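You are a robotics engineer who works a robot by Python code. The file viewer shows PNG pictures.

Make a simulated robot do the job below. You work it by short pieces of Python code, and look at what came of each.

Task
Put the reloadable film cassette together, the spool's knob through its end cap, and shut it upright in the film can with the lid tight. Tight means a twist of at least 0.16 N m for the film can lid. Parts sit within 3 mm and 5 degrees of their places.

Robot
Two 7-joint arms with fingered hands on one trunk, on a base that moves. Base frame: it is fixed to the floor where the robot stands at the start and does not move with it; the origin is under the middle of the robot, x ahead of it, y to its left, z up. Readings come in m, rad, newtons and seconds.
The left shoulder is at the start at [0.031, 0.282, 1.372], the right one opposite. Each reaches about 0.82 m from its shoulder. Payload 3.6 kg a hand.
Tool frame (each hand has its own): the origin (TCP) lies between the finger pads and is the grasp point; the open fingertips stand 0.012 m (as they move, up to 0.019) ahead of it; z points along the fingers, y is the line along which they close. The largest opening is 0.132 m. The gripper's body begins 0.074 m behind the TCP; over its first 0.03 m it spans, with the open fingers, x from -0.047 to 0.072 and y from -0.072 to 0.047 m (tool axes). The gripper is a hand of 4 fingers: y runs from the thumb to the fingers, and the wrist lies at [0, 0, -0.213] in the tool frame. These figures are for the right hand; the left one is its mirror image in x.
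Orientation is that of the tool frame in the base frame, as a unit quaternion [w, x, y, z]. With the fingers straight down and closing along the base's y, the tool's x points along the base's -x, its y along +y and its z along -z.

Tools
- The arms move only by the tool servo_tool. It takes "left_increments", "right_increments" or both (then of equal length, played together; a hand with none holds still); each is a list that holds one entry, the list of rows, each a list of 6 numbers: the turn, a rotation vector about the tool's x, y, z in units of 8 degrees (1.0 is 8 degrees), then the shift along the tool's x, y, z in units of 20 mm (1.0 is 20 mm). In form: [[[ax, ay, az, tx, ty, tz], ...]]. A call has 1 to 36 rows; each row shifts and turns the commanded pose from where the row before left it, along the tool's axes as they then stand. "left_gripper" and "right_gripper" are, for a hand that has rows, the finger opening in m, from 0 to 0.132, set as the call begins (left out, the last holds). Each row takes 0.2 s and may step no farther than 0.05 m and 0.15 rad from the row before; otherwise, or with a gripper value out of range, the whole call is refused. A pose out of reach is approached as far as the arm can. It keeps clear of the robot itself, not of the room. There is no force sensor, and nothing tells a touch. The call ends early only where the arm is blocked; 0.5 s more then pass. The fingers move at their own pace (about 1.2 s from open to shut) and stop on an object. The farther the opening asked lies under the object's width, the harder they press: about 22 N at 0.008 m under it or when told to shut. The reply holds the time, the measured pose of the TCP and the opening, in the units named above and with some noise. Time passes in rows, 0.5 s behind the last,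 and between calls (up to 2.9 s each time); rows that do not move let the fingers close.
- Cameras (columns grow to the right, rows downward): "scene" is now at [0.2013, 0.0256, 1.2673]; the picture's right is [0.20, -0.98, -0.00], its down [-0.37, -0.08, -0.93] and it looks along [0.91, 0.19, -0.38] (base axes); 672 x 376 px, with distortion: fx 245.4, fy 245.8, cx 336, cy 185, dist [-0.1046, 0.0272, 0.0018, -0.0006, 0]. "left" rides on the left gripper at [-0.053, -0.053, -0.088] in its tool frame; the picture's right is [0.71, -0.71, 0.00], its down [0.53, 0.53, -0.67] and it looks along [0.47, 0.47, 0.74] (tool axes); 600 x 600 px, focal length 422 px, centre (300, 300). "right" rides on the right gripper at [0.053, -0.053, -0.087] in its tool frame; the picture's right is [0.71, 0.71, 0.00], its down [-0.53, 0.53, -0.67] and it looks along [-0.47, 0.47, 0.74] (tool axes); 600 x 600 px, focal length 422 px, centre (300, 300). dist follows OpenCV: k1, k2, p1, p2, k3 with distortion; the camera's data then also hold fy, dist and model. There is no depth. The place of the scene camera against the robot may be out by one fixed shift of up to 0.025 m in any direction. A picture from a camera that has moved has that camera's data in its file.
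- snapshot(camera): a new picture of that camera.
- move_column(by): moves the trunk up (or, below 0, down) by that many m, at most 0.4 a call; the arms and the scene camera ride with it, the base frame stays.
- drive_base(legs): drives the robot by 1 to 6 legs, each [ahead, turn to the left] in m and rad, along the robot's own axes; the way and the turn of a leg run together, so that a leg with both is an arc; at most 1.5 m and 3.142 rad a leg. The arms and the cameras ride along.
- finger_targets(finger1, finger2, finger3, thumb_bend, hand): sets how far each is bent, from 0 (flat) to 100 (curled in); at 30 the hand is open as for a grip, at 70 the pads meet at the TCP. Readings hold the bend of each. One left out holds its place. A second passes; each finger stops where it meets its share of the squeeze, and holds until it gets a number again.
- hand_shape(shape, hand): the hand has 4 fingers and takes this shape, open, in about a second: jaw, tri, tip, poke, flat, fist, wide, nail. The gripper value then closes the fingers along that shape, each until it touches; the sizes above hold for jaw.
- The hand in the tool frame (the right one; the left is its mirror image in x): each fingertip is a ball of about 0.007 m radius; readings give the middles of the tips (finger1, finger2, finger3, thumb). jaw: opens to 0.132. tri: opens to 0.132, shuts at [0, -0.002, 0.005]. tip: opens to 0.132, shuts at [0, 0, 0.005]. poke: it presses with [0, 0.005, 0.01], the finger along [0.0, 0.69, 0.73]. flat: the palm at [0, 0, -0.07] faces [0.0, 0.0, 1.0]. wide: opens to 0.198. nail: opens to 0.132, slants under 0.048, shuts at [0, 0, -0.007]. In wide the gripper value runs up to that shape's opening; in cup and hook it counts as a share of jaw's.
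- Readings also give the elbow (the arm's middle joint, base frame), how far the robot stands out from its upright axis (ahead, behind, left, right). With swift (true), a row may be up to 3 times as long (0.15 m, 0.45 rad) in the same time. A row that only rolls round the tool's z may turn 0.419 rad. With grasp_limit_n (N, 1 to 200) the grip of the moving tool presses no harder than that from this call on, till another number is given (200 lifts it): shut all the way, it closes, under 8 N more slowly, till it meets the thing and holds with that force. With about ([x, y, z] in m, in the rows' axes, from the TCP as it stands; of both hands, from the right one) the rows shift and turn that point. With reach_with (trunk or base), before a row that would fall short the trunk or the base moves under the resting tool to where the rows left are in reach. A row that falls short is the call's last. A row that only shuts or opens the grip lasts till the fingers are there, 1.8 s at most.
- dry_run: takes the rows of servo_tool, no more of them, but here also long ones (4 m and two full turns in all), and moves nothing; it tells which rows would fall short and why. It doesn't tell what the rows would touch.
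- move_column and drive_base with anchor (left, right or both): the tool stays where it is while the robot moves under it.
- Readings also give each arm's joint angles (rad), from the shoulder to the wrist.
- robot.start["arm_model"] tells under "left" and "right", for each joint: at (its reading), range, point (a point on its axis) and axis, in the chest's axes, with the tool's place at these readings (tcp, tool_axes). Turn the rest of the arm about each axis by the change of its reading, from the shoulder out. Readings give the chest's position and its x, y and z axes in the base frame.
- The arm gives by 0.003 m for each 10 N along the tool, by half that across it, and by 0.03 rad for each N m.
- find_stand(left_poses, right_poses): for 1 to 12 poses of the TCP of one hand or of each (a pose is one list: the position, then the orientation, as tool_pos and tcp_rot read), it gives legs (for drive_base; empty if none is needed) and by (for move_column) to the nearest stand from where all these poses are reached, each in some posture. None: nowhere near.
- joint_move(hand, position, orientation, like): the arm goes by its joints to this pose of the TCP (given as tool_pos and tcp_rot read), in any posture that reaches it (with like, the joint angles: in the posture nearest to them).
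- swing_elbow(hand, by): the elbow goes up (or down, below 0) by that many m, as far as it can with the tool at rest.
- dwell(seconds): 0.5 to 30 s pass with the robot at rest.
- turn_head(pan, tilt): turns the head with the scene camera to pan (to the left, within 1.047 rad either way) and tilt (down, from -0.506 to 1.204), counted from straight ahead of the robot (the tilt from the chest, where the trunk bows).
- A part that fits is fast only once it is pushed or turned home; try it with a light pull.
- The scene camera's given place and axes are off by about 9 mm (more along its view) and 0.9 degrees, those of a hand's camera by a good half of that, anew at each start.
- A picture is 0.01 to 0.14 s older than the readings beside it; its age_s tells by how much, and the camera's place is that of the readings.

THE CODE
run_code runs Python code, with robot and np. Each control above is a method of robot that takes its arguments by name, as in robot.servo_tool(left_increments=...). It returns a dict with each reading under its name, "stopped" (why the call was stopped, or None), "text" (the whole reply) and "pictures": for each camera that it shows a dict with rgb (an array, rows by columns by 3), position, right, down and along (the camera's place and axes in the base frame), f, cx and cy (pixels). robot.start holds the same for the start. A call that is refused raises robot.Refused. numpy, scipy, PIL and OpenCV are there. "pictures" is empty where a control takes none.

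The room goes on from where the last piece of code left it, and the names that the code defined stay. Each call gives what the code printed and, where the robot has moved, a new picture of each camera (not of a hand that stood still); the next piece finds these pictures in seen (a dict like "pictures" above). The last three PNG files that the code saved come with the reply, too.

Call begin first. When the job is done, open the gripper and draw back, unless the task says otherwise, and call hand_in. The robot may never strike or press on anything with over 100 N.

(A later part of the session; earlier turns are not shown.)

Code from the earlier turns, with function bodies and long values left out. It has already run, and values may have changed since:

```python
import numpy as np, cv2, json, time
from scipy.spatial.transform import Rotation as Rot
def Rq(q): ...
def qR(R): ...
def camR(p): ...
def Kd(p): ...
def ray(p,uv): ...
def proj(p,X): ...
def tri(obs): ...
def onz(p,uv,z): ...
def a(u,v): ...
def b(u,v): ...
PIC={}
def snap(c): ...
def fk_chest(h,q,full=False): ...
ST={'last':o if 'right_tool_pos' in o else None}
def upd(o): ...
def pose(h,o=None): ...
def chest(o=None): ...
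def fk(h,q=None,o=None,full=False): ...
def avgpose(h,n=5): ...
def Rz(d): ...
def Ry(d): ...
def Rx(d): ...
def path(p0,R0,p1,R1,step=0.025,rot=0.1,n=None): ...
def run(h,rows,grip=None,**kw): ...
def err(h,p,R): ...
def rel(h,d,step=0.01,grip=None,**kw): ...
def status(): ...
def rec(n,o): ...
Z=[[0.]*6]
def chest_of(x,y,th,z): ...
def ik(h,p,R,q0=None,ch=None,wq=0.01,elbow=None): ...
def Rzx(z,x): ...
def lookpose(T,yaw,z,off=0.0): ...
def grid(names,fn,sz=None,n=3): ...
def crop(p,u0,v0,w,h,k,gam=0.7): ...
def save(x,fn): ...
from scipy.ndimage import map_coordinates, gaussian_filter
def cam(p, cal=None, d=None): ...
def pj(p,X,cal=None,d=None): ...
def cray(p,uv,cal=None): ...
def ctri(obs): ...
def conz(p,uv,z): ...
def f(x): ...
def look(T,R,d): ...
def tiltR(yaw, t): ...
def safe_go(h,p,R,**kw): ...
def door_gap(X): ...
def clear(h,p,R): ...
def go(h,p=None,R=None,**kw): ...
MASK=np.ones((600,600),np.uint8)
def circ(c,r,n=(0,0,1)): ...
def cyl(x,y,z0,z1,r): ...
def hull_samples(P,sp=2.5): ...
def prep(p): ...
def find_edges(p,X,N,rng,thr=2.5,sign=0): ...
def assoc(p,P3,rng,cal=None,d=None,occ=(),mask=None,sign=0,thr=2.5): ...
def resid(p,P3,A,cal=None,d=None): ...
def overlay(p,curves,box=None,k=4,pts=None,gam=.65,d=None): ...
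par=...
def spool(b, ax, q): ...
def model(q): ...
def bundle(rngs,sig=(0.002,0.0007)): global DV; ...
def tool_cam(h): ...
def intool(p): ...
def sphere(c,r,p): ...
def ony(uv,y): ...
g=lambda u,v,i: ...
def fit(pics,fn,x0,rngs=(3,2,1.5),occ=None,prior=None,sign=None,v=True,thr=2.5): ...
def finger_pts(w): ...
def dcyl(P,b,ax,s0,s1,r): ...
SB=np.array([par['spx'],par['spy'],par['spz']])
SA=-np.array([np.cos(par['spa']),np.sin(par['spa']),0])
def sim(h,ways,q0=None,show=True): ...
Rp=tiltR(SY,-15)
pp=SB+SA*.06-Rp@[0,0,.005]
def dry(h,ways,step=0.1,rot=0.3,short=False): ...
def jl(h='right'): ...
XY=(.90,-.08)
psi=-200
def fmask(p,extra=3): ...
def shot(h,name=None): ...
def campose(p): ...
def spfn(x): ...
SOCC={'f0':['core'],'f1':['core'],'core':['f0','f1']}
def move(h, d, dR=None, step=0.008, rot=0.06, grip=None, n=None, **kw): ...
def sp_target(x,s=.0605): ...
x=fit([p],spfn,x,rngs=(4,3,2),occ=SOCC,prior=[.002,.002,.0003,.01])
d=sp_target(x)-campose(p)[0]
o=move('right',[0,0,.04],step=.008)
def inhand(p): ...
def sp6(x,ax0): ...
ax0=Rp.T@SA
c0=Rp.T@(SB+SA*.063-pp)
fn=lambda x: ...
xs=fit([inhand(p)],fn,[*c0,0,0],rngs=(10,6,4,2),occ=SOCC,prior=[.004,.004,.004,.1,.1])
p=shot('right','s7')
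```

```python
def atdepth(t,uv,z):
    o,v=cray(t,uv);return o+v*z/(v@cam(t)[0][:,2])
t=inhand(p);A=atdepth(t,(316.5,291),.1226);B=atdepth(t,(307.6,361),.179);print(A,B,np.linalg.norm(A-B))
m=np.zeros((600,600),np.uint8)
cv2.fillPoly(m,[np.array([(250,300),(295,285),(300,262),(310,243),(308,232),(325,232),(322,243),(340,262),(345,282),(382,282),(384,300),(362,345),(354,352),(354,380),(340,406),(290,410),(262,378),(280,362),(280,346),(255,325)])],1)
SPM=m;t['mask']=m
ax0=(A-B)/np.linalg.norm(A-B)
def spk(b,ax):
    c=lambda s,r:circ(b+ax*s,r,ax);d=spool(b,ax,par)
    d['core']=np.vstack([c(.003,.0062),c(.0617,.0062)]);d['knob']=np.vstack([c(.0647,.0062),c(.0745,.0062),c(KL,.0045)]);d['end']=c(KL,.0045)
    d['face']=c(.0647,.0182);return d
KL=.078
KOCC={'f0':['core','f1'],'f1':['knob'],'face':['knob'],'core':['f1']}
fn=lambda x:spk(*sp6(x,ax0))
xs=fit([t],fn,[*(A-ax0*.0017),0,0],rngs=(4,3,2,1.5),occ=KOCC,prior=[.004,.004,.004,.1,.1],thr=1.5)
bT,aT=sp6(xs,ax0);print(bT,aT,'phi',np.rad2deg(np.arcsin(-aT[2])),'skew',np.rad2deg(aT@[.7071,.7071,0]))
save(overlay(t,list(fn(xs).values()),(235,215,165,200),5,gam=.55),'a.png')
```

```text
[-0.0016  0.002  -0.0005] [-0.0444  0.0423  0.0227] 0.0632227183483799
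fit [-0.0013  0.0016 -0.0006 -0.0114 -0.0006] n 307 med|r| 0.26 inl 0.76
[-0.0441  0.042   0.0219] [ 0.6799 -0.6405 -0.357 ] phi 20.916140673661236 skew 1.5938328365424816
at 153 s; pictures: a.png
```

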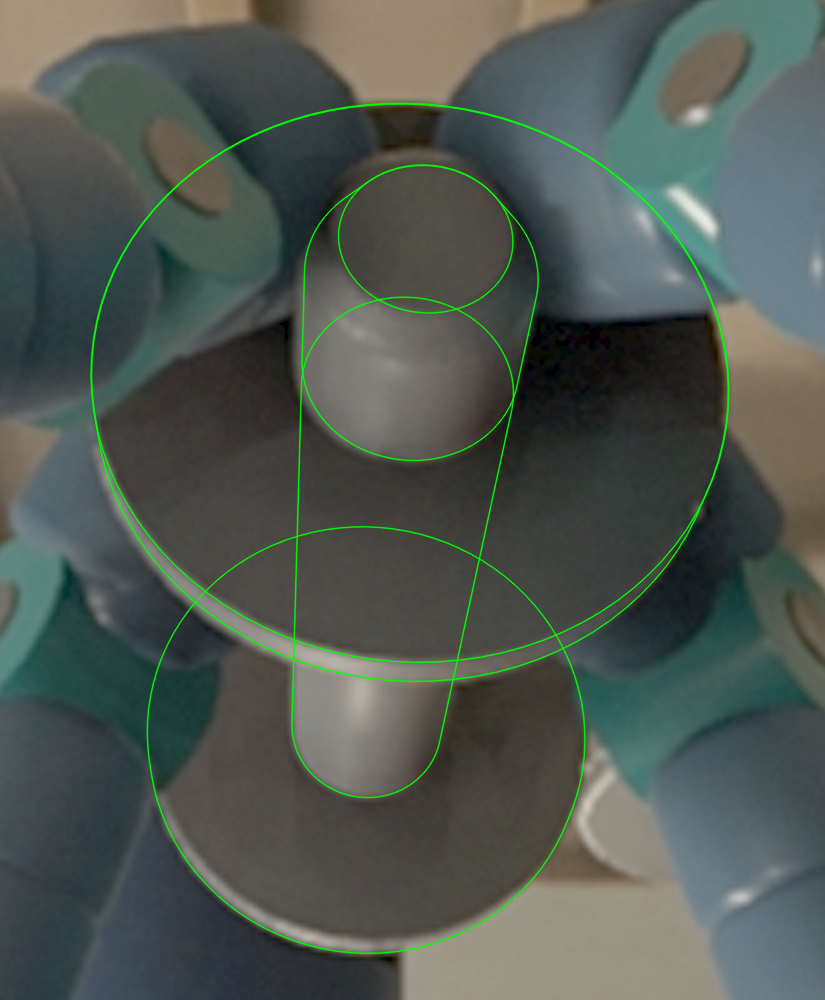

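```python
def fit_inhand(p,show=None):
    global xs,bT,aT
    t=inhand(p);t['mask']=SPM
    xs=fit([t],lambda x:spk(*sp6(x,ax0)),xs,rngs=(4,3,2,1.5),occ=KOCC,prior=[.004,.004,.004,.1,.1],thr=1.5)
    bT,aT=sp6(xs,ax0);print('  b',bT,'phi %.1f skew %.1f'%(np.rad2deg(np.arcsin(-aT[2])),np.rad2deg(aT@[.7071,.7071,0])),'tips r',np.linalg.norm(p['tips'][:,:2],axis=1))
    return overlay(t,list(spk(bT,aT).values()),(235,215,165,200),3,gam=.55)
ims=[]
go('right',pp+[0,0,.11],Rp,step=.012)
W2=[((.84,-.07,1.06),tiltR(-110,0)),((*XY,1.07),tiltR(-165,15)),((*XY,1.07),tiltR(psi,45)),((*XY,1.02),tiltR(psi,69))]
dry('right',W2,short=True)
for pt,R in W2:
    if not safe_go('right',pt,R,rot=.06,step=.012): break
    jl();p=shot('right');ims.append(fit_inhand(p))
    if ST['last']['right_grip_width']<.012: break
grid(ims,'a.png',n=4)
```

```text
right at [0.7238 0.0574 1.0409] err mm [ 1.5 -0.8  0.6] deg [ 0.14 -0.15  0.15] w 0.018
13 every row is in reach
right at [ 0.843  -0.0705  1.0613] err mm [-3.   0.5 -1.3] deg [-0.17  0.44 -0.3 ] w 0.018
   q [ 0.887  2.086 -1.576  1.667  2.025 -0.955  1.159] el [0.6513, -0.2301, 1.4299] chest z 1.3069 t 159.2
fit [-0.0018  0.0019 -0.0001  0.0028 -0.0093] n 284 med|r| 0.34 inl 0.69
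  b [-0.044   0.0425  0.0233] phi 21.7 skew 1.1 tips r [0.0122 0.0138 0.0139 0.0125]
right at [ 0.899  -0.081   1.0702] err mm [ 1.   1.  -0.2] deg [ 0.06 -0.06  0.16] w 0.0187
   q [ 0.836  2.1   -1.655  1.497  2.389 -0.731  1.721] el [0.6476, -0.2338, 1.4308] chest z 1.3069 t 163.6
fit [-0.0012  0.0011 -0.0011  0.0003 -0.0057] n 274 med|r| 0.37 inl 0.71
  b [-0.0436  0.0415  0.0221] phi 21.6 skew 1.3 tips r [0.0122 0.0138 0.0139 0.0118]
right at [ 0.8984 -0.0792  1.0687] err mm [ 1.6 -0.8  1.3] deg [ 0.07 -0.38 -0.24] w 0.0187
   q [-0.12   2.241 -1.129  1.95   2.541  0.398  2.332] el [0.6393, -0.1882, 1.4821] chest z 1.3077 t 167.4
fit [-0.0015  0.0017 -0.0009  0.0026 -0.0016] n 299 med|r| 0.32 inl 0.74
  b [-0.0441  0.0419  0.0224] phi 21.7 skew 1.5 tips r [0.0122 0.0138 0.0139 0.0118]
right at [ 0.9008 -0.0788  1.0207] err mm [-0.8 -1.2 -0.7] deg [ 0.22  0.38 -0.03] w 0.0187
   q [-0.166  1.881 -1.159  1.899  2.484  1.068  2.149] el [0.6757, -0.218, 1.3799] chest z 1.3076 t 170.0
fit [-0.0015  0.0014 -0.0011  0.0038 -0.0057] n 275 med|r| 0.44 inl 0.77
  b [-0.0438  0.0418  0.0223] phi 21.8 skew 1.3 tips r [0.0122 0.0138 0.0139 0.0118]
at 171 s; pictures: scene, right, a.png
```

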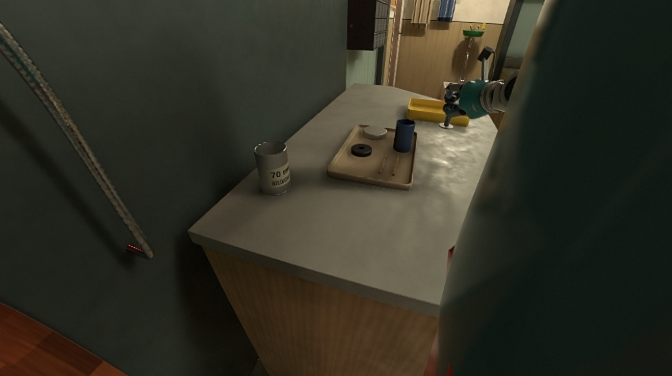

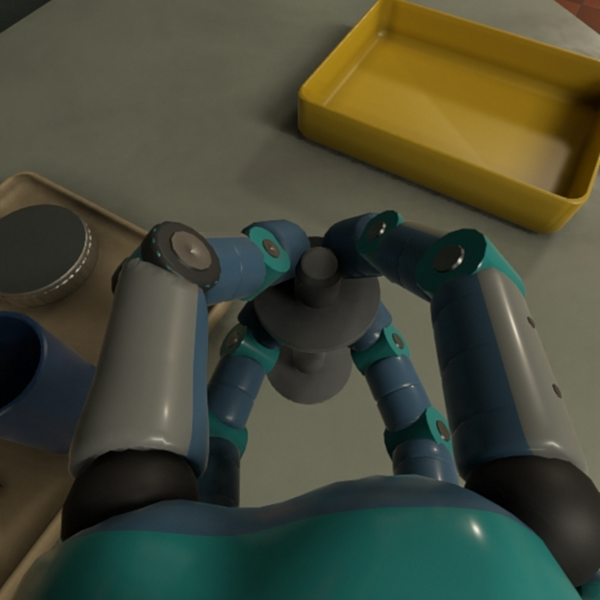

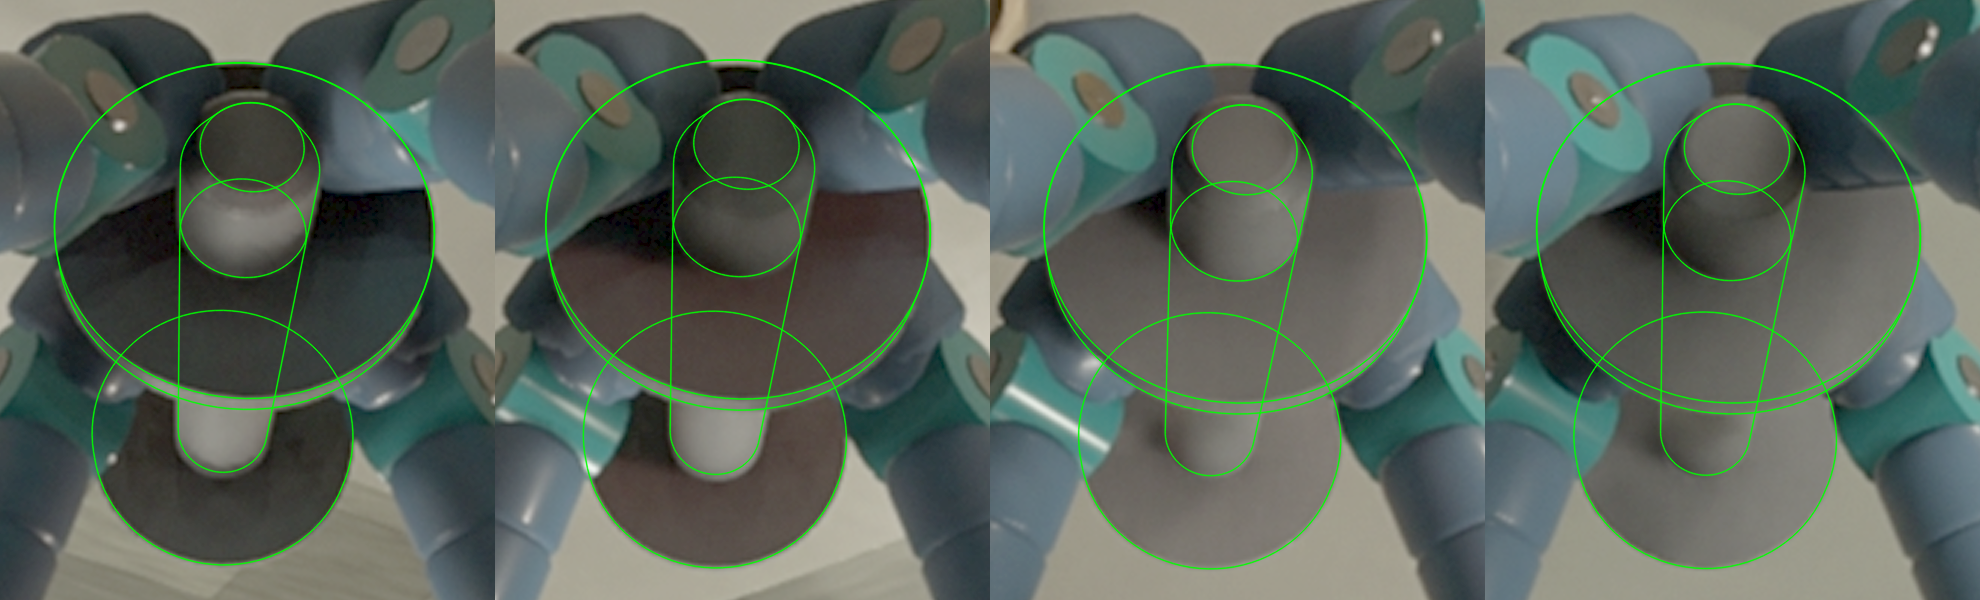

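```python
def align(a,b=(0,0,1)):
    a=np.array(a)/np.linalg.norm(a);c=np.cross(a,b);s=np.linalg.norm(c)
    return Rot.from_rotvec(c/max(s,1e-12)*np.arctan2(s,a@np.array(b))).as_matrix()
def bestpose(p):
    a_,A=campose(p);return .65*a_+.35*p['tcp'],Rot.from_matrix([A,p['R']]).mean().as_matrix()
ZC=.903
PIC['t0']=p
pc,Rc=bestpose(p);dR=align(Rc@aT);R1=dR@Rc
tgt=np.array([.905,-.08,ZC+.008])-R1@bT
move('right',tgt-pc,dR,step=.008);jl()
p=shot('right','t1');im=fit_inhand(p);pc,Rc=bestpose(p);print('bottom',pc+Rc@bT,'axis',Rc@aT)
def rect(p,x0,y0,w,h,z,res=.001):
    X,Y=np.meshgrid(np.arange(x0,x0+w,res),np.arange(y0,y0+h,res));uv=pj(p,np.c_[X.ravel(),Y.ravel(),np.full(X.size,z)])
    g=np.log(p['rgb'].astype(float).mean(2)+5);m=p.get('mask',MASK)
    v=map_coordinates(g,[uv[:,1],uv[:,0]],order=1).reshape(X.shape);ok=map_coordinates(cv2.erode(m,np.ones((9,9))).astype(float),[uv[:,1],uv[:,0]],order=1).reshape(X.shape)>.99
    G=lambda s:gaussian_filter(v*ok,s)/(gaussian_filter(ok*1.,s)+1e-9)
    return (G(1.5)-G(6))*ok,ok
for a_,b_,box in[('c4','c5',(.68,-.1,.16,.08)),('c5','c7',(.72,-.1,.2,.08)),('c5','c6',(.8,-.1,.14,.07)),('c11','c13',(.52,.15,.13,.07)),('c12','c14',(.55,.15,.1,.07))]:
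    zs=np.arange(.895,.9121,.001);sc=[]
    for z in zs:
        A,oa=rect(PIC[a_],*box,z);B,ob=rect(PIC[b_],*box,z);ok=oa&ob
        sc.append(np.corrcoef(A[ok],B[ok])[0,1] if ok.sum()>300 else np.nan)
    print(a_,b_,ok.sum(),np.round(sc,2),zs[np.nanargmax(sc)] if ok.sum()>300 else None)
```

```text
q [-0.147  1.735 -1.152  1.772  2.468  1.03   2.089] el [0.6811, -0.2269, 1.3316] chest z 1.3076 t 172.2
fit [-0.0015  0.0015 -0.001   0.0003 -0.0034] n 281 med|r| 0.38 inl 0.78
  b [-0.044   0.0418  0.0222] phi 21.6 skew 1.4 tips r [0.0122 0.0138 0.0139 0.0118]
bottom [ 0.9058 -0.0795  0.9102] axis [ 0.0053 -0.0036  1.    ]
c4 c5 5833 [0.68 0.71 0.73 0.75 0.75 0.76 0.77 0.77 0.75 0.74 0.74 0.73 0.72 0.7  0.7  0.71 0.71 0.7 ] 0.901
c5 c7 10412 [0.75 0.77 0.79 0.81 0.81 0.82 0.83 0.82 0.82 0.81 0.79 0.78 0.76 0.75 0.74 0.73 0.72 0.7 ] 0.901
c5 c6 4156 [0.61 0.65 0.68 0.71 0.74 0.77 0.78 0.78 0.76 0.76 0.74 0.73 0.7  0.67 0.65 0.63 0.6  0.59] 0.901
c11 c13 8162 [0.39 0.47 0.55 0.64 0.73 0.79 0.84 0.87 0.88 0.85 0.81 0.74 0.66 0.57 0.48 0.39 0.32 0.25] 0.903
c12 c14 7000 [0.89 0.9  0.9  0.91 0.91 0.91 0.9  0.9  0.88 0.87 0.85 0.84 0.83 0.81 0.79 0.77 0.75 0.74] 0.899
at 173 s; pictures: scene, right
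```

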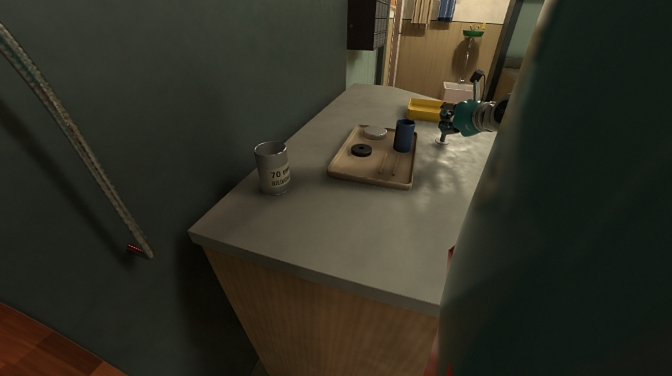

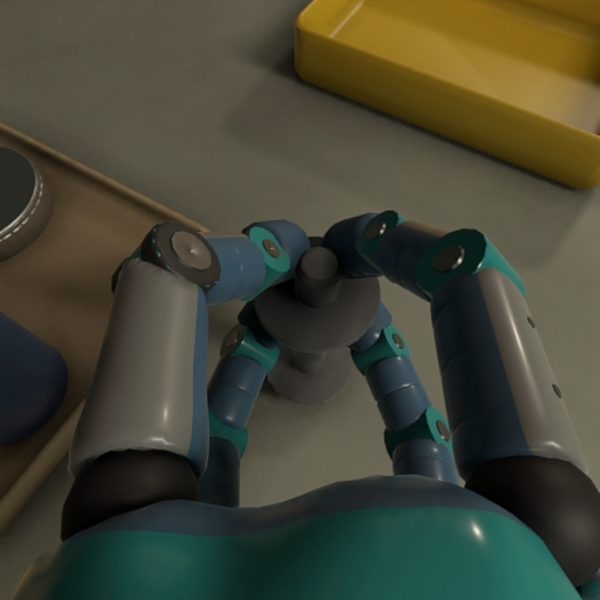

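```python
ZC=.902;ims=[]
for dz in(.005,.002,.0015,.001):
    move('right',[0,0,-dz],step=.002)
    p=shot('right');ims.append(fit_inhand(p));pc,Rc=bestpose(p);print('bottom',pc+Rc@bT,'axis',Rc@aT,'cam z',campose(p)[0][2].round(4),p['tcp'][2],fk('right')[0][2].round(4))
    ims[-1]=crop(p,235,215,165,220,3,.6)
grid(ims,'a.png',n=4)
```

```text
fit [-0.0017  0.0017 -0.001   0.0224 -0.0059] n 285 med|r| 0.41 inl 0.75
  b [-0.0438  0.0417  0.0234] phi 22.9 skew 1.3 tips r [0.0126 0.0138 0.0139 0.0118]
bottom [ 0.906  -0.0811  0.906 ] axis [-0.0157 -0.0097  0.9998] cam z 0.9716 0.9696 0.9717
fit [-0.0017  0.0017 -0.0012  0.0284 -0.0063] n 289 med|r| 0.45 inl 0.68
  b [-0.0436  0.0416  0.0236] phi 23.2 skew 1.3 tips r [0.0126 0.0138 0.0139 0.0118]
bottom [ 0.9061 -0.0803  0.9029] axis [-0.0195 -0.0125  0.9997] cam z 0.9677 0.9675 0.9693
fit [-0.0016  0.0016 -0.0011  0.0166 -0.0038] n 278 med|r| 0.42 inl 0.76
  b [-0.0439  0.0417  0.0231] phi 22.5 skew 1.4 tips r [0.0125 0.0138 0.0139 0.0118]
bottom [ 0.9062 -0.0793  0.9021] axis [-0.0083 -0.0095  0.9999] cam z 0.967 0.9666 0.9679
fit [-0.0017  0.0017 -0.0011  0.0216 -0.0042] n 286 med|r| 0.43 inl 0.71
  b [-0.0438  0.0417  0.0234] phi 22.8 skew 1.4 tips r [0.0125 0.0138 0.0139 0.0118]
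bottom [ 0.9062 -0.0794  0.9006] axis [-0.0133 -0.0108  0.9999] cam z 0.9651 0.9661 0.9671
at 178 s; pictures: scene, right, a.png
```

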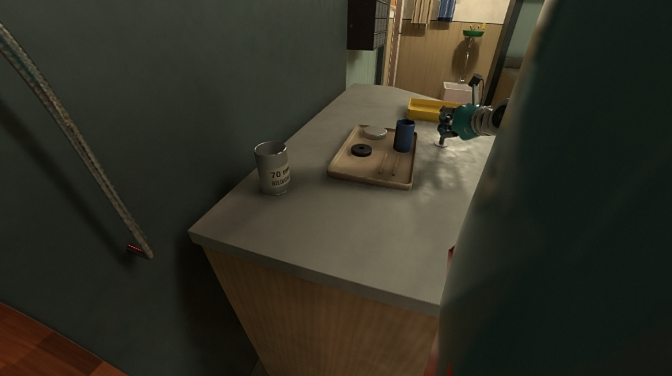

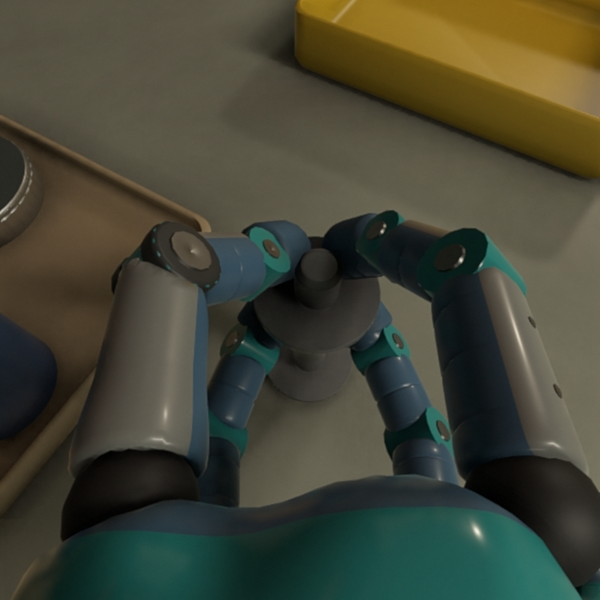

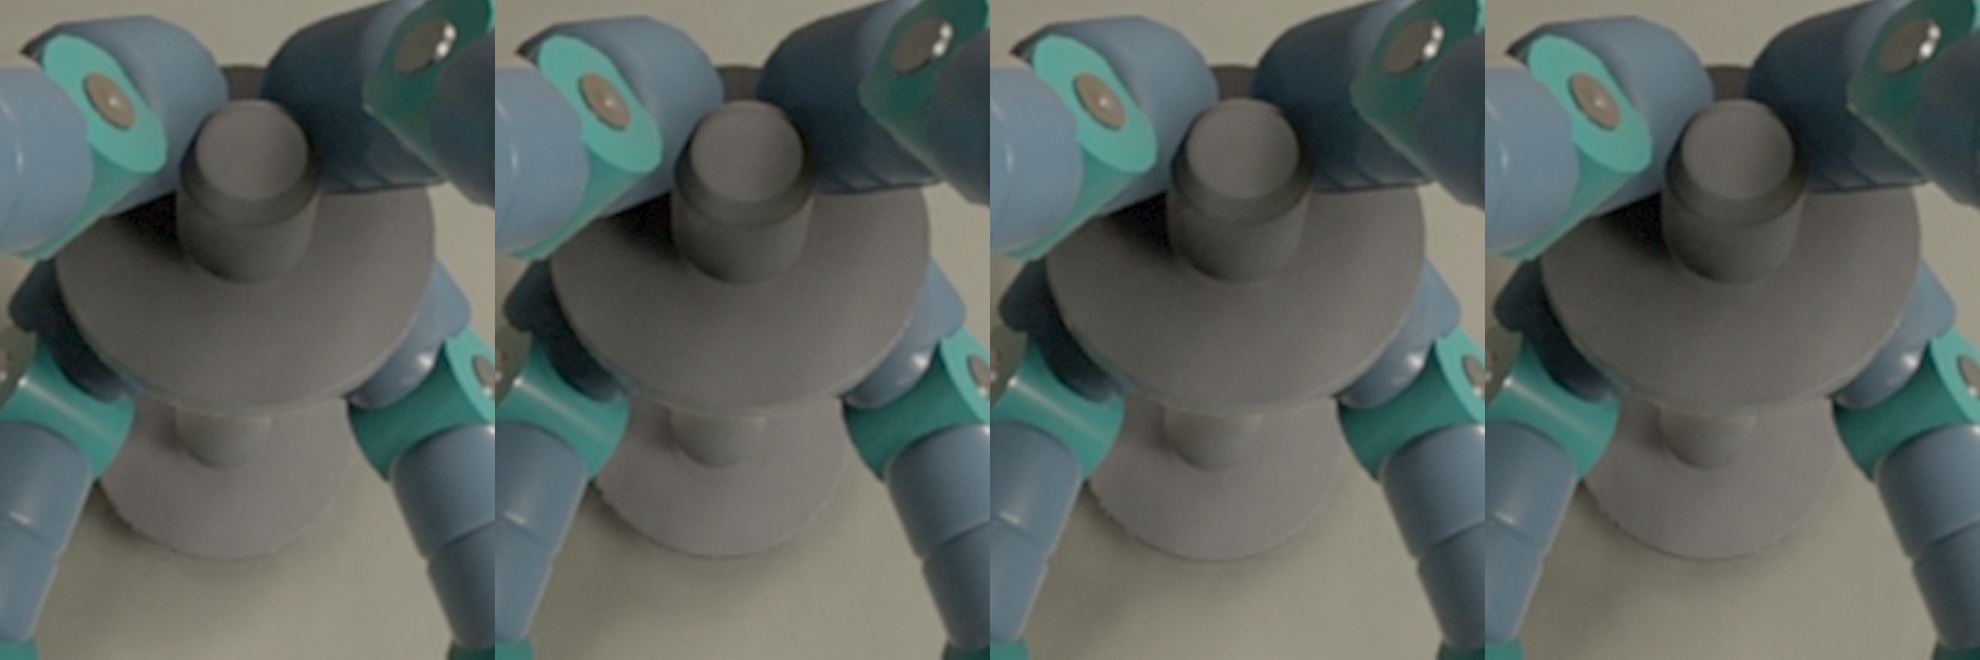

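```python
ims=[]
for w in(.021,.028,.045):
    o=run('right',Z*3,grip=w);p=shot('right');print(o['right_grip_width'],campose(p)[0]);ims.append(crop(p,215,195,205,240,3,.6))
grid(ims,'a.png',n=3)
```

```text
0.021 [ 0.9072 -0.0797  0.9654]
0.0283 [ 0.9072 -0.0797  0.9651]
0.0457 [ 0.9072 -0.0798  0.9651]
at 183 s; pictures: scene, right, a.png
```

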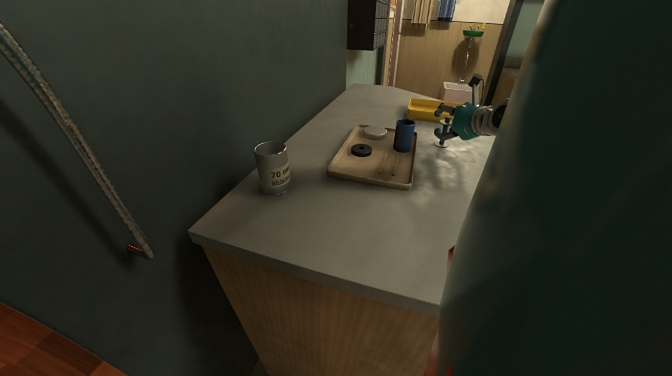

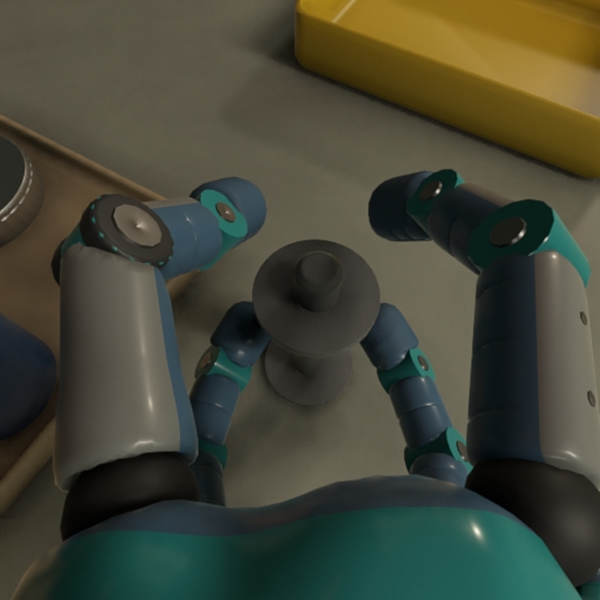

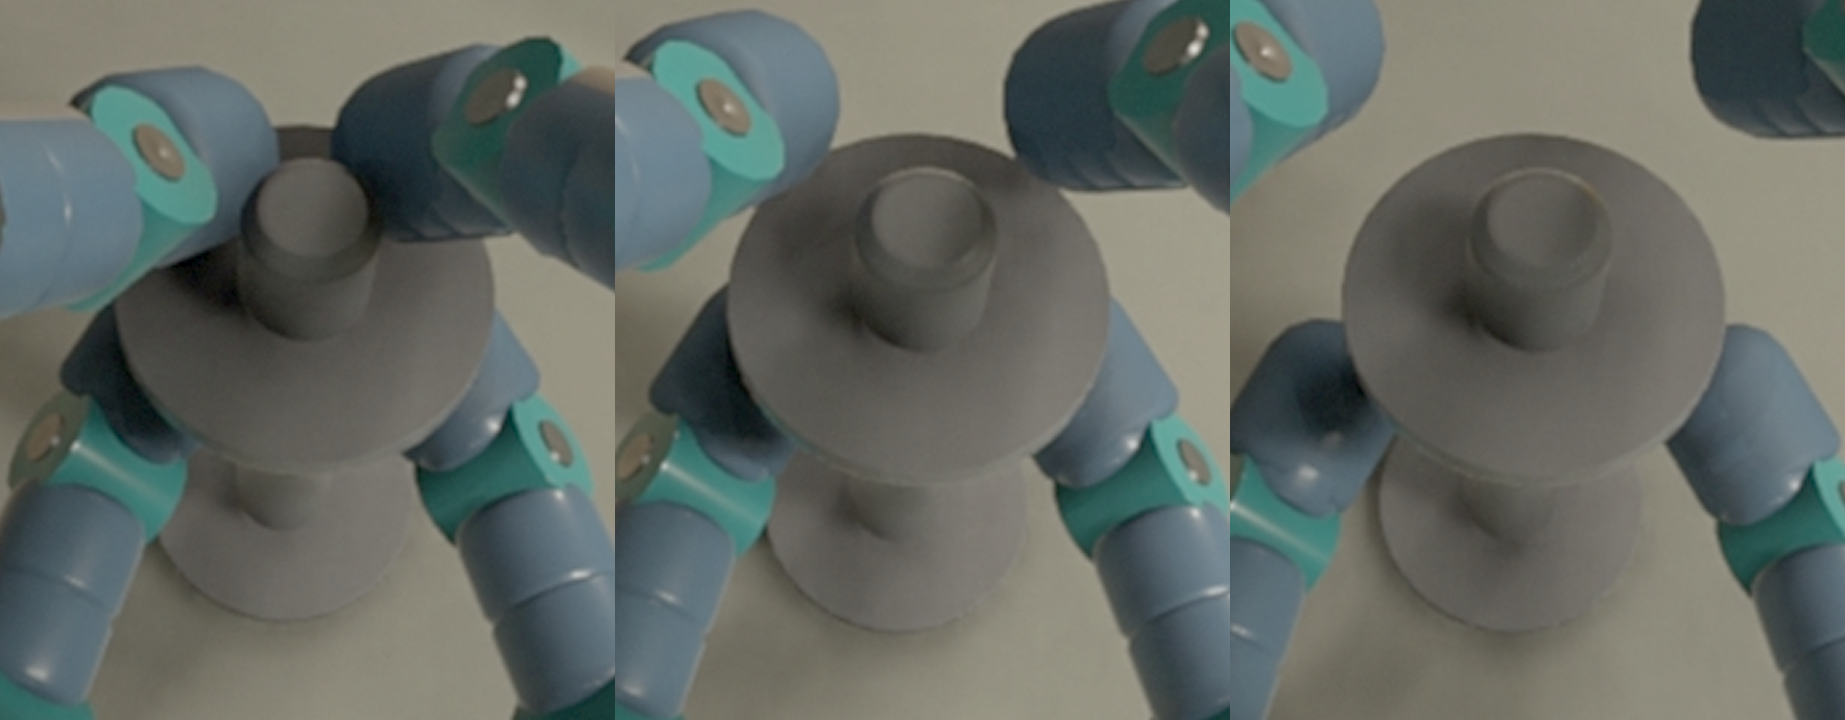

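```python
PIC['u0']=p
run('right',Z*3,grip=.075)
pc,Rc=pose('right');hz=Rc[:,2]*[1,1,0];hz/=np.linalg.norm(hz)
move('right',-hz*.025+[0,0,.004],step=.008);shot('right','u1')
move('right',[0,0,.085],step=.015)
for pt,R in [((*XY,1.07),tiltR(psi,45)),((*XY,1.07),tiltR(-165,15)),((.885,-.075,1.04),tiltR(-100,0))]:
    if not safe_go('right',pt,R,rot=.08,step=.015): break
    jl()
p=shot('right','u2')
safe_go('right',(.88,-.10,1.03),tiltR(0,0));jl();shot('right','u3')
grid(['u1','u2','u3'],'a.png')
```

```text
right at [ 0.9002 -0.0806  1.0716] err mm [-0.2  0.6 -1.6] deg [-0.17  0.2   0.06] w 0.0743
   q [-0.166  2.25  -1.103  1.951  2.524  0.422  2.367] el [0.6402, -0.1813, 1.4827] chest z 1.3076 t 188.7
right at [ 0.9    -0.0807  1.0687] err mm [0.  0.7 1.3] deg [0.05 0.06 0.06] w 0.0743
   q [ 1.114  2.11  -1.868  1.492  2.283 -0.768  1.766] el [0.6489, -0.245, 1.4203] chest z 1.3048 t 191.6
right at [ 0.8849 -0.0741  1.0402] err mm [ 0.1 -0.9 -0.2] deg [-0.1  -0.24 -0.02] w 0.0743
   q [ 1.098  1.955 -1.833  1.412  2.112 -0.984  0.822] el [0.6739, -0.2047, 1.4022] chest z 1.3048 t 194.9
right at [ 0.8803 -0.1008  1.031 ] err mm [-0.3  0.8 -1. ] deg [ 0.34  0.23 -0.23] w 0.0743
   q [ 1.012  1.99  -1.826  1.443  2.142 -0.918 -0.97 ] el [0.6707, -0.2161, 1.4075] chest z 1.3048 t 199.5
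at 200 s; pictures: scene, right, a.png
```

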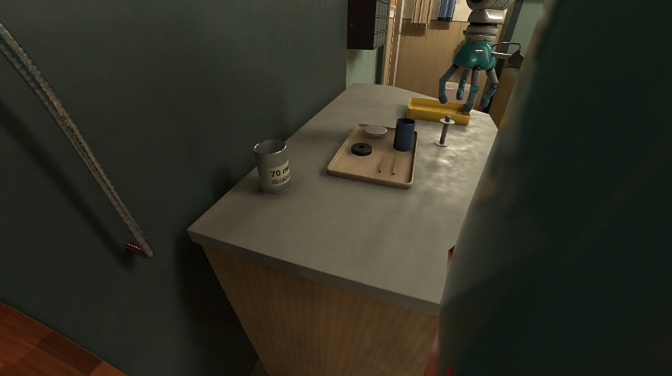

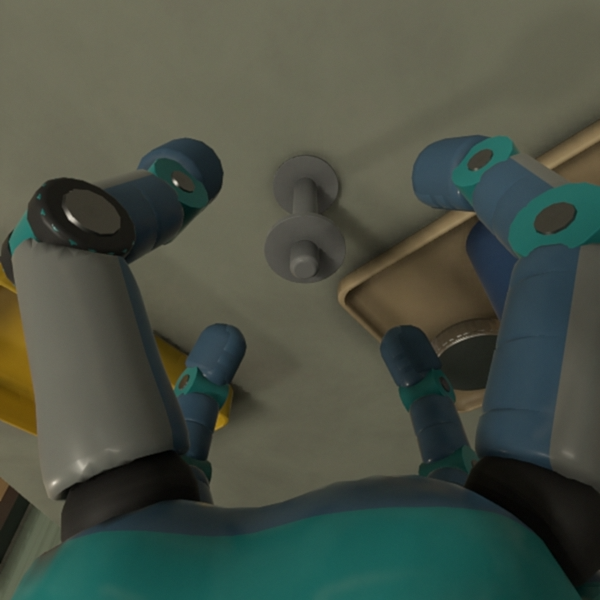

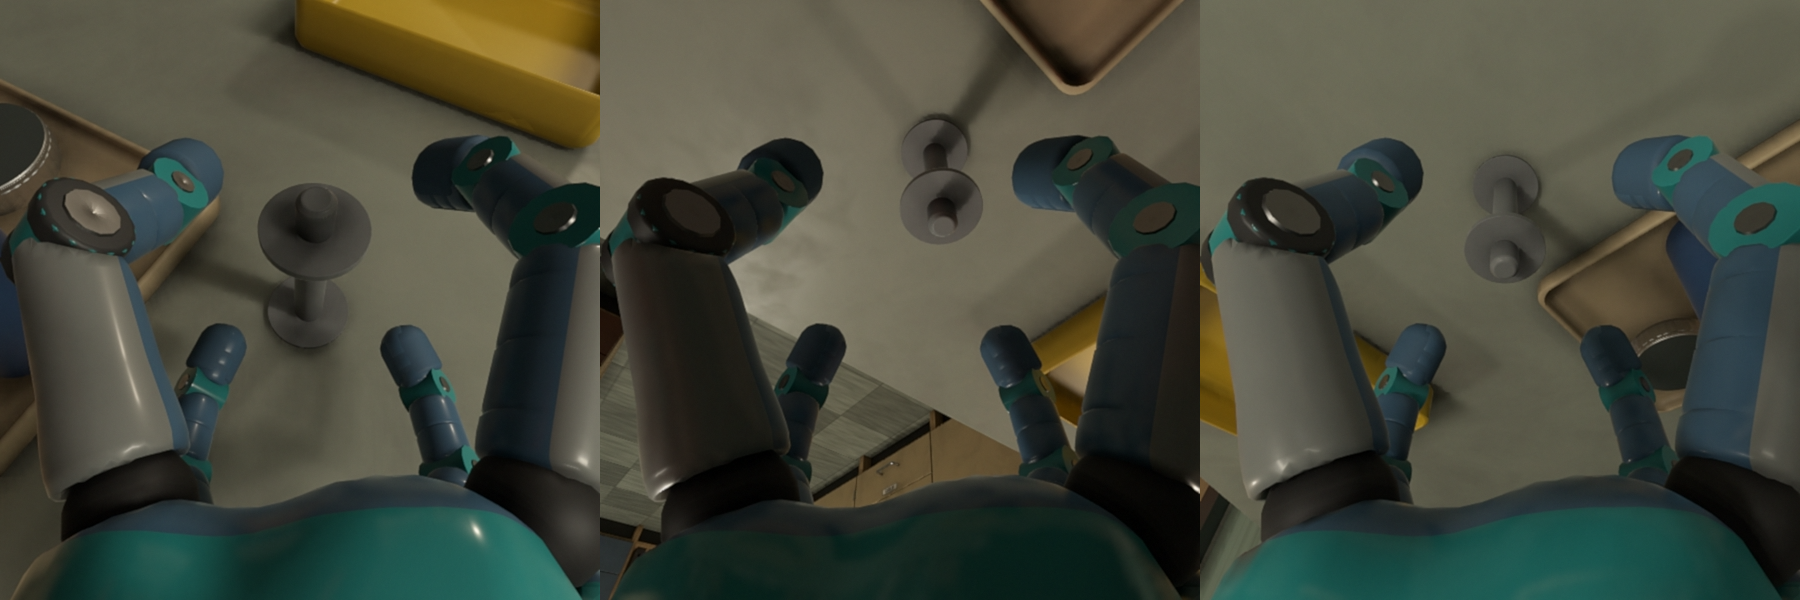

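```python
KL=.0783
def spk(b,ax):
    c=lambda s,r:circ(b+ax*s,r,ax);d=spool(b,ax,par)
    d['core']=np.vstack([c(.003,.0064),c(.0617,.0064)]);d['knob']=np.vstack([c(.0647,.0065),c(.0755,.0065),c(KL,.0047)])
    return d
UP=np.array([0,0,1.]);KOCC={'f0':['core','f1'],'f1':['knob'],'core':['f1']}
fn=lambda x:spk(np.array(x[:3]),UP)
x0=[.9062,-.0794,.9]
xu=fit([PIC[n] for n in('u0','u1','u2','u3')],fn,x0,rngs=(6,4,2,1.5),occ=KOCC,thr=1.5)
for n in('u0','u1','u2','u3'): fit([PIC[n]],fn,xu,rngs=(3,2,1.5),occ=KOCC,thr=1.5,prior=[.002,.002,.001])
RK=tiltR(0,0)
safe_go('right',xu+[0,0,KL+.025],RK,step=.01,grip=.034);jl()
p=shot('right','u4');x=fit([p],fn,xu,rngs=(4,2,1.5),occ=KOCC,thr=1.5,prior=[.002,.002,.0005]);print(campose(p)[0],campose(p)[1][:,2],p['R'][:,2])
grid([overlay(PIC[n],list(fn(xu).values()),None,450)[:448,:448] for n in('u0','u1','u2','u3')]+[overlay(p,list(fn(x).values()),None,450)[:448,:448]],'a.png',n=3)
```

```text
fit [ 0.9052 -0.0807  0.9018] n 519 med|r| 0.51 inl 0.63
fit [ 0.9057 -0.0806  0.8988] n 233 med|r| 0.36 inl 0.72
fit [ 0.9062 -0.082   0.9   ] n 239 med|r| 0.27 inl 0.78
fit [ 0.9063 -0.0806  0.9044] n 208 med|r| 0.24 inl 0.79
fit [ 0.9045 -0.0812  0.9035] n 205 med|r| 0.20 inl 0.86
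right at [ 0.9063 -0.0807  1.0041] err mm [-1.1  0.   1. ] deg [ 0.    0.   -0.11] w 0.036
   q [ 0.977  1.841 -1.84   1.26   2.244 -0.906 -1.047] el [0.6869, -0.1846, 1.3832] chest z 1.3048 t 201.4
fit [ 0.9058 -0.0795  0.9029] n 214 med|r| 0.22 inl 0.81
[ 0.9053 -0.0807  1.0043] [ 0.0031  0.0024 -1.    ] [ 0.002  0.    -1.   ]
at 202 s; pictures: scene, right, a.png
```

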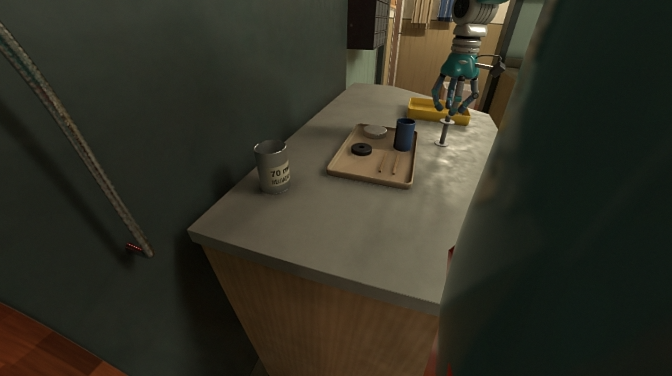

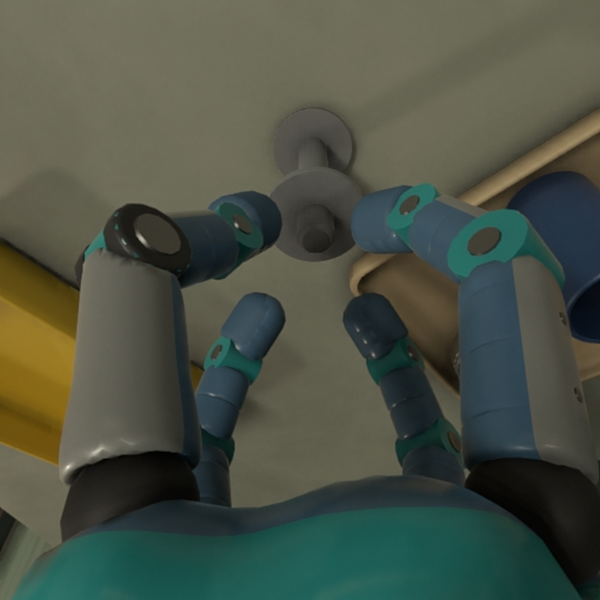

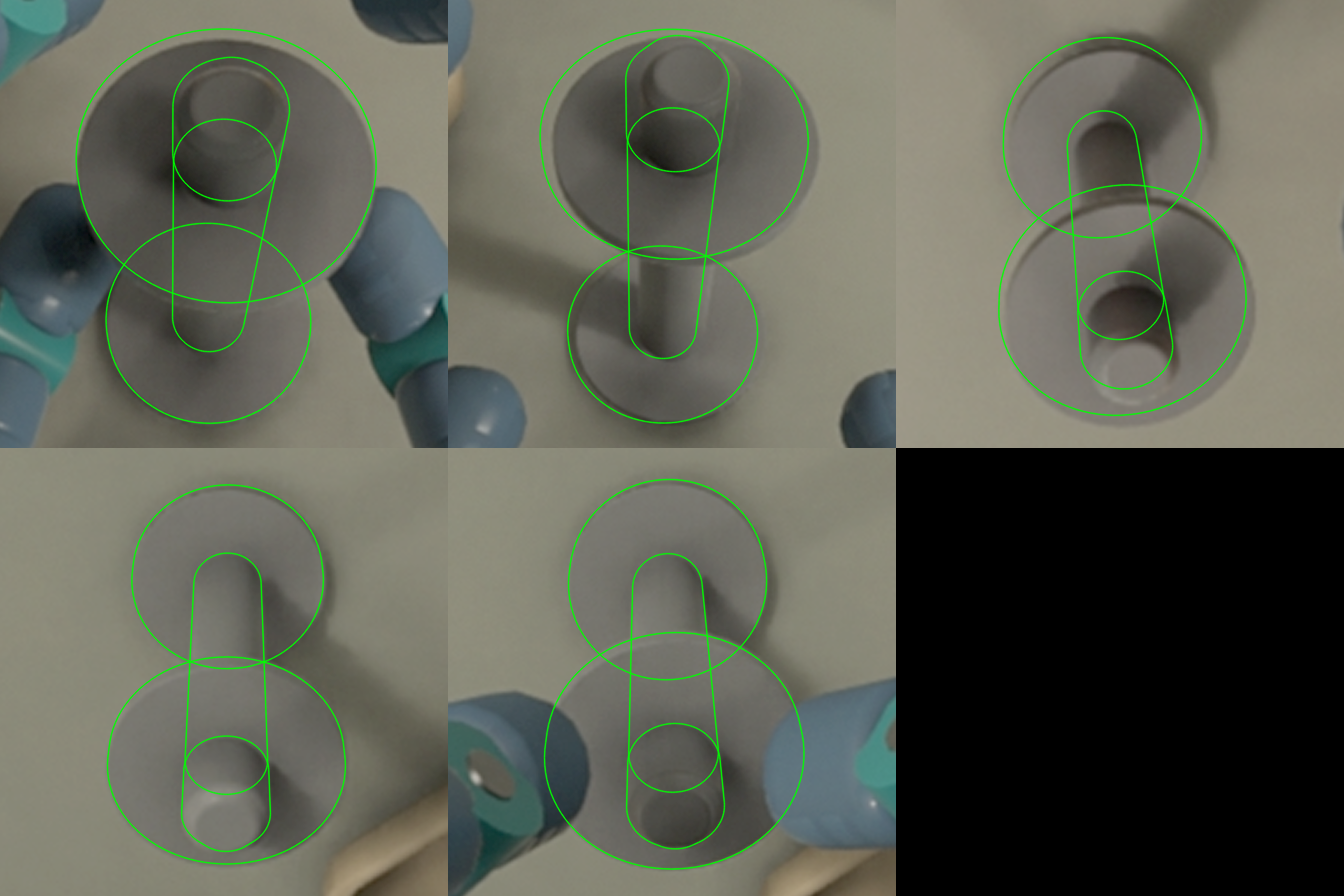

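```python
def knob_target(x): return np.array(x[:3])+[0,0,.0647+.0072+.005]
d=knob_target(x)-campose(p)[0];print(d)
move('right',d+[0,0,.003],step=.006,grip=.03)
p=shot('right','u5');x=fit([p],fn,x,rngs=(4,2,1.5),occ=KOCC,thr=1.5,prior=[.002,.002,.001]);d=knob_target(x)-campose(p)[0];print(d*1000)
save(overlay(p,list(fn(x).values()),(220,120,200,220),4.5,gam=.55),'a.png')
```

```text
[ 0.0005  0.0012 -0.0245]
fit [ 0.907  -0.0784  0.9008] n 222 med|r| 0.30 inl 0.86
[ 1.1804  1.4589 -4.2246]
at 204 s; pictures: scene, right, a.png
```

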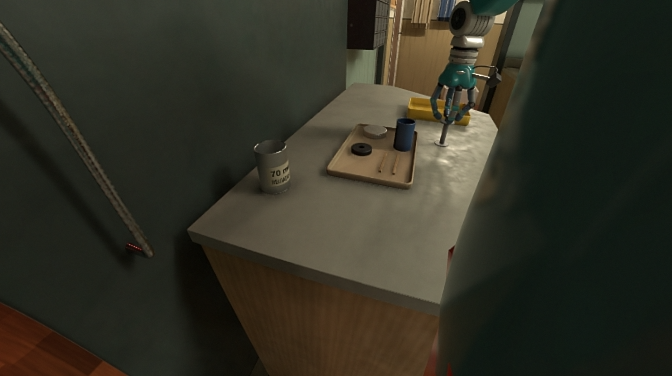

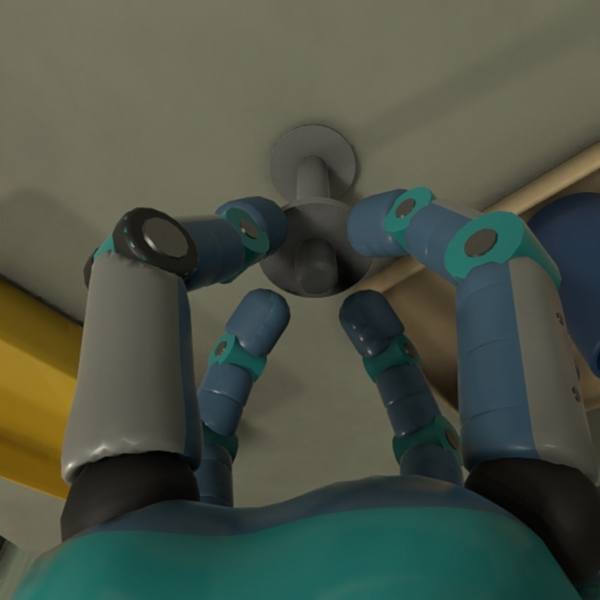

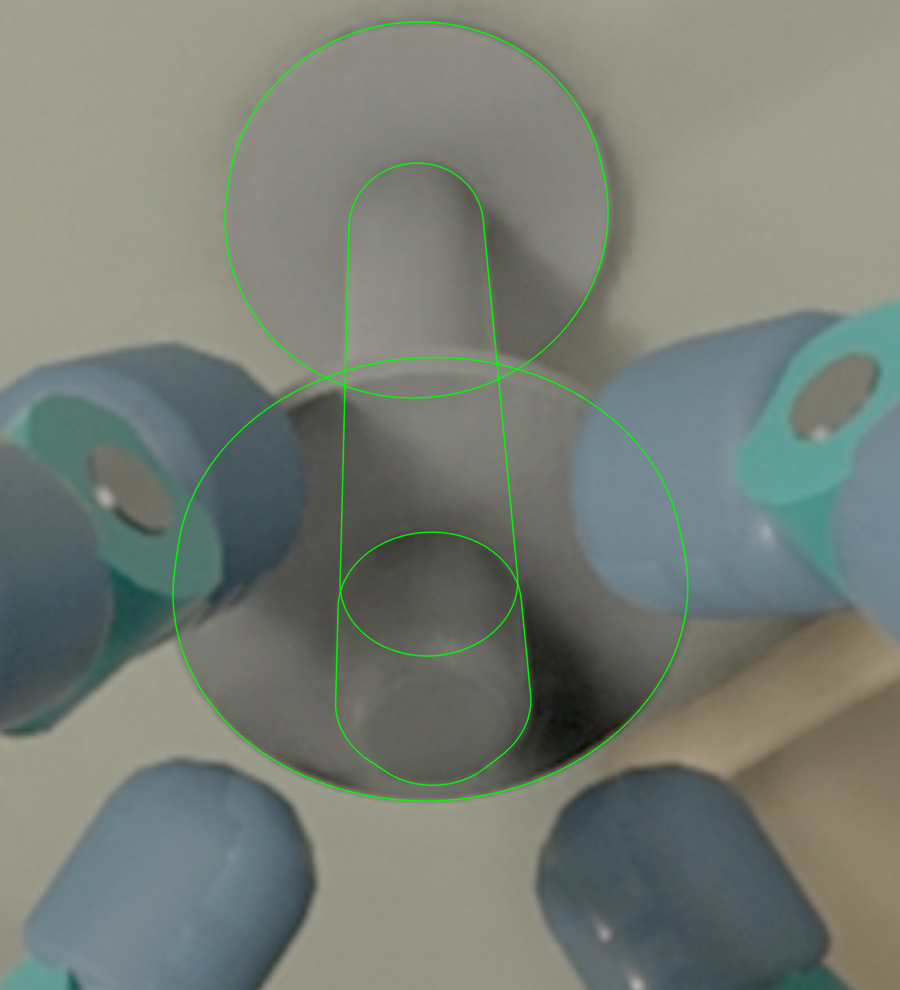

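```python
move('right',[.0006,.0009,-.0035],step=.002)
run('right',Z*2,grip=.02)
p=shot('right','u6');x=fit([p],fn,x,rngs=(4,2,1.5),occ=KOCC,thr=1.5,prior=[.002,.002,.001]);d=knob_target(x)-campose(p)[0];print(d*1000,p['tips'])
o=run('right',Z*4,grip=0.0,grasp_limit_n=14);print(o['right_grip_width'],o['right_fingertips'])
p=shot('right','u7')
o=move('right',[0,0,.015],step=.004);print(o['right_grip_width'],o['right_fingertips'])
p=shot('right','u8')
save(np.hstack([crop(PIC[n],220,120,200,220,3,.6) for n in('u6','u7','u8')]),'a.png')
```

```text
fit [ 0.9085 -0.0784  0.9017] n 205 med|r| 0.36 inl 0.75
[0.628  0.2891 0.4968] [[ 0.0194  0.0004  0.0045]
 [ 0.0004  0.0185  0.0055]
 [-0.0189  0.0003  0.005 ]
 [-0.0003 -0.0185  0.0044]]
0.0263 [[0.0194, 0.0004, 0.0045], [0.0004, 0.0185, 0.0055], [-0.0189, 0.0003, 0.005], [-0.0003, -0.0185, 0.0044]]
0.0264 [[0.0194, 0.0004, 0.0045], [0.0004, 0.0185, 0.0055], [-0.0189, 0.0003, 0.005], [-0.0003, -0.0185, 0.0044]]
at 209 s; pictures: scene, right, a.png
```

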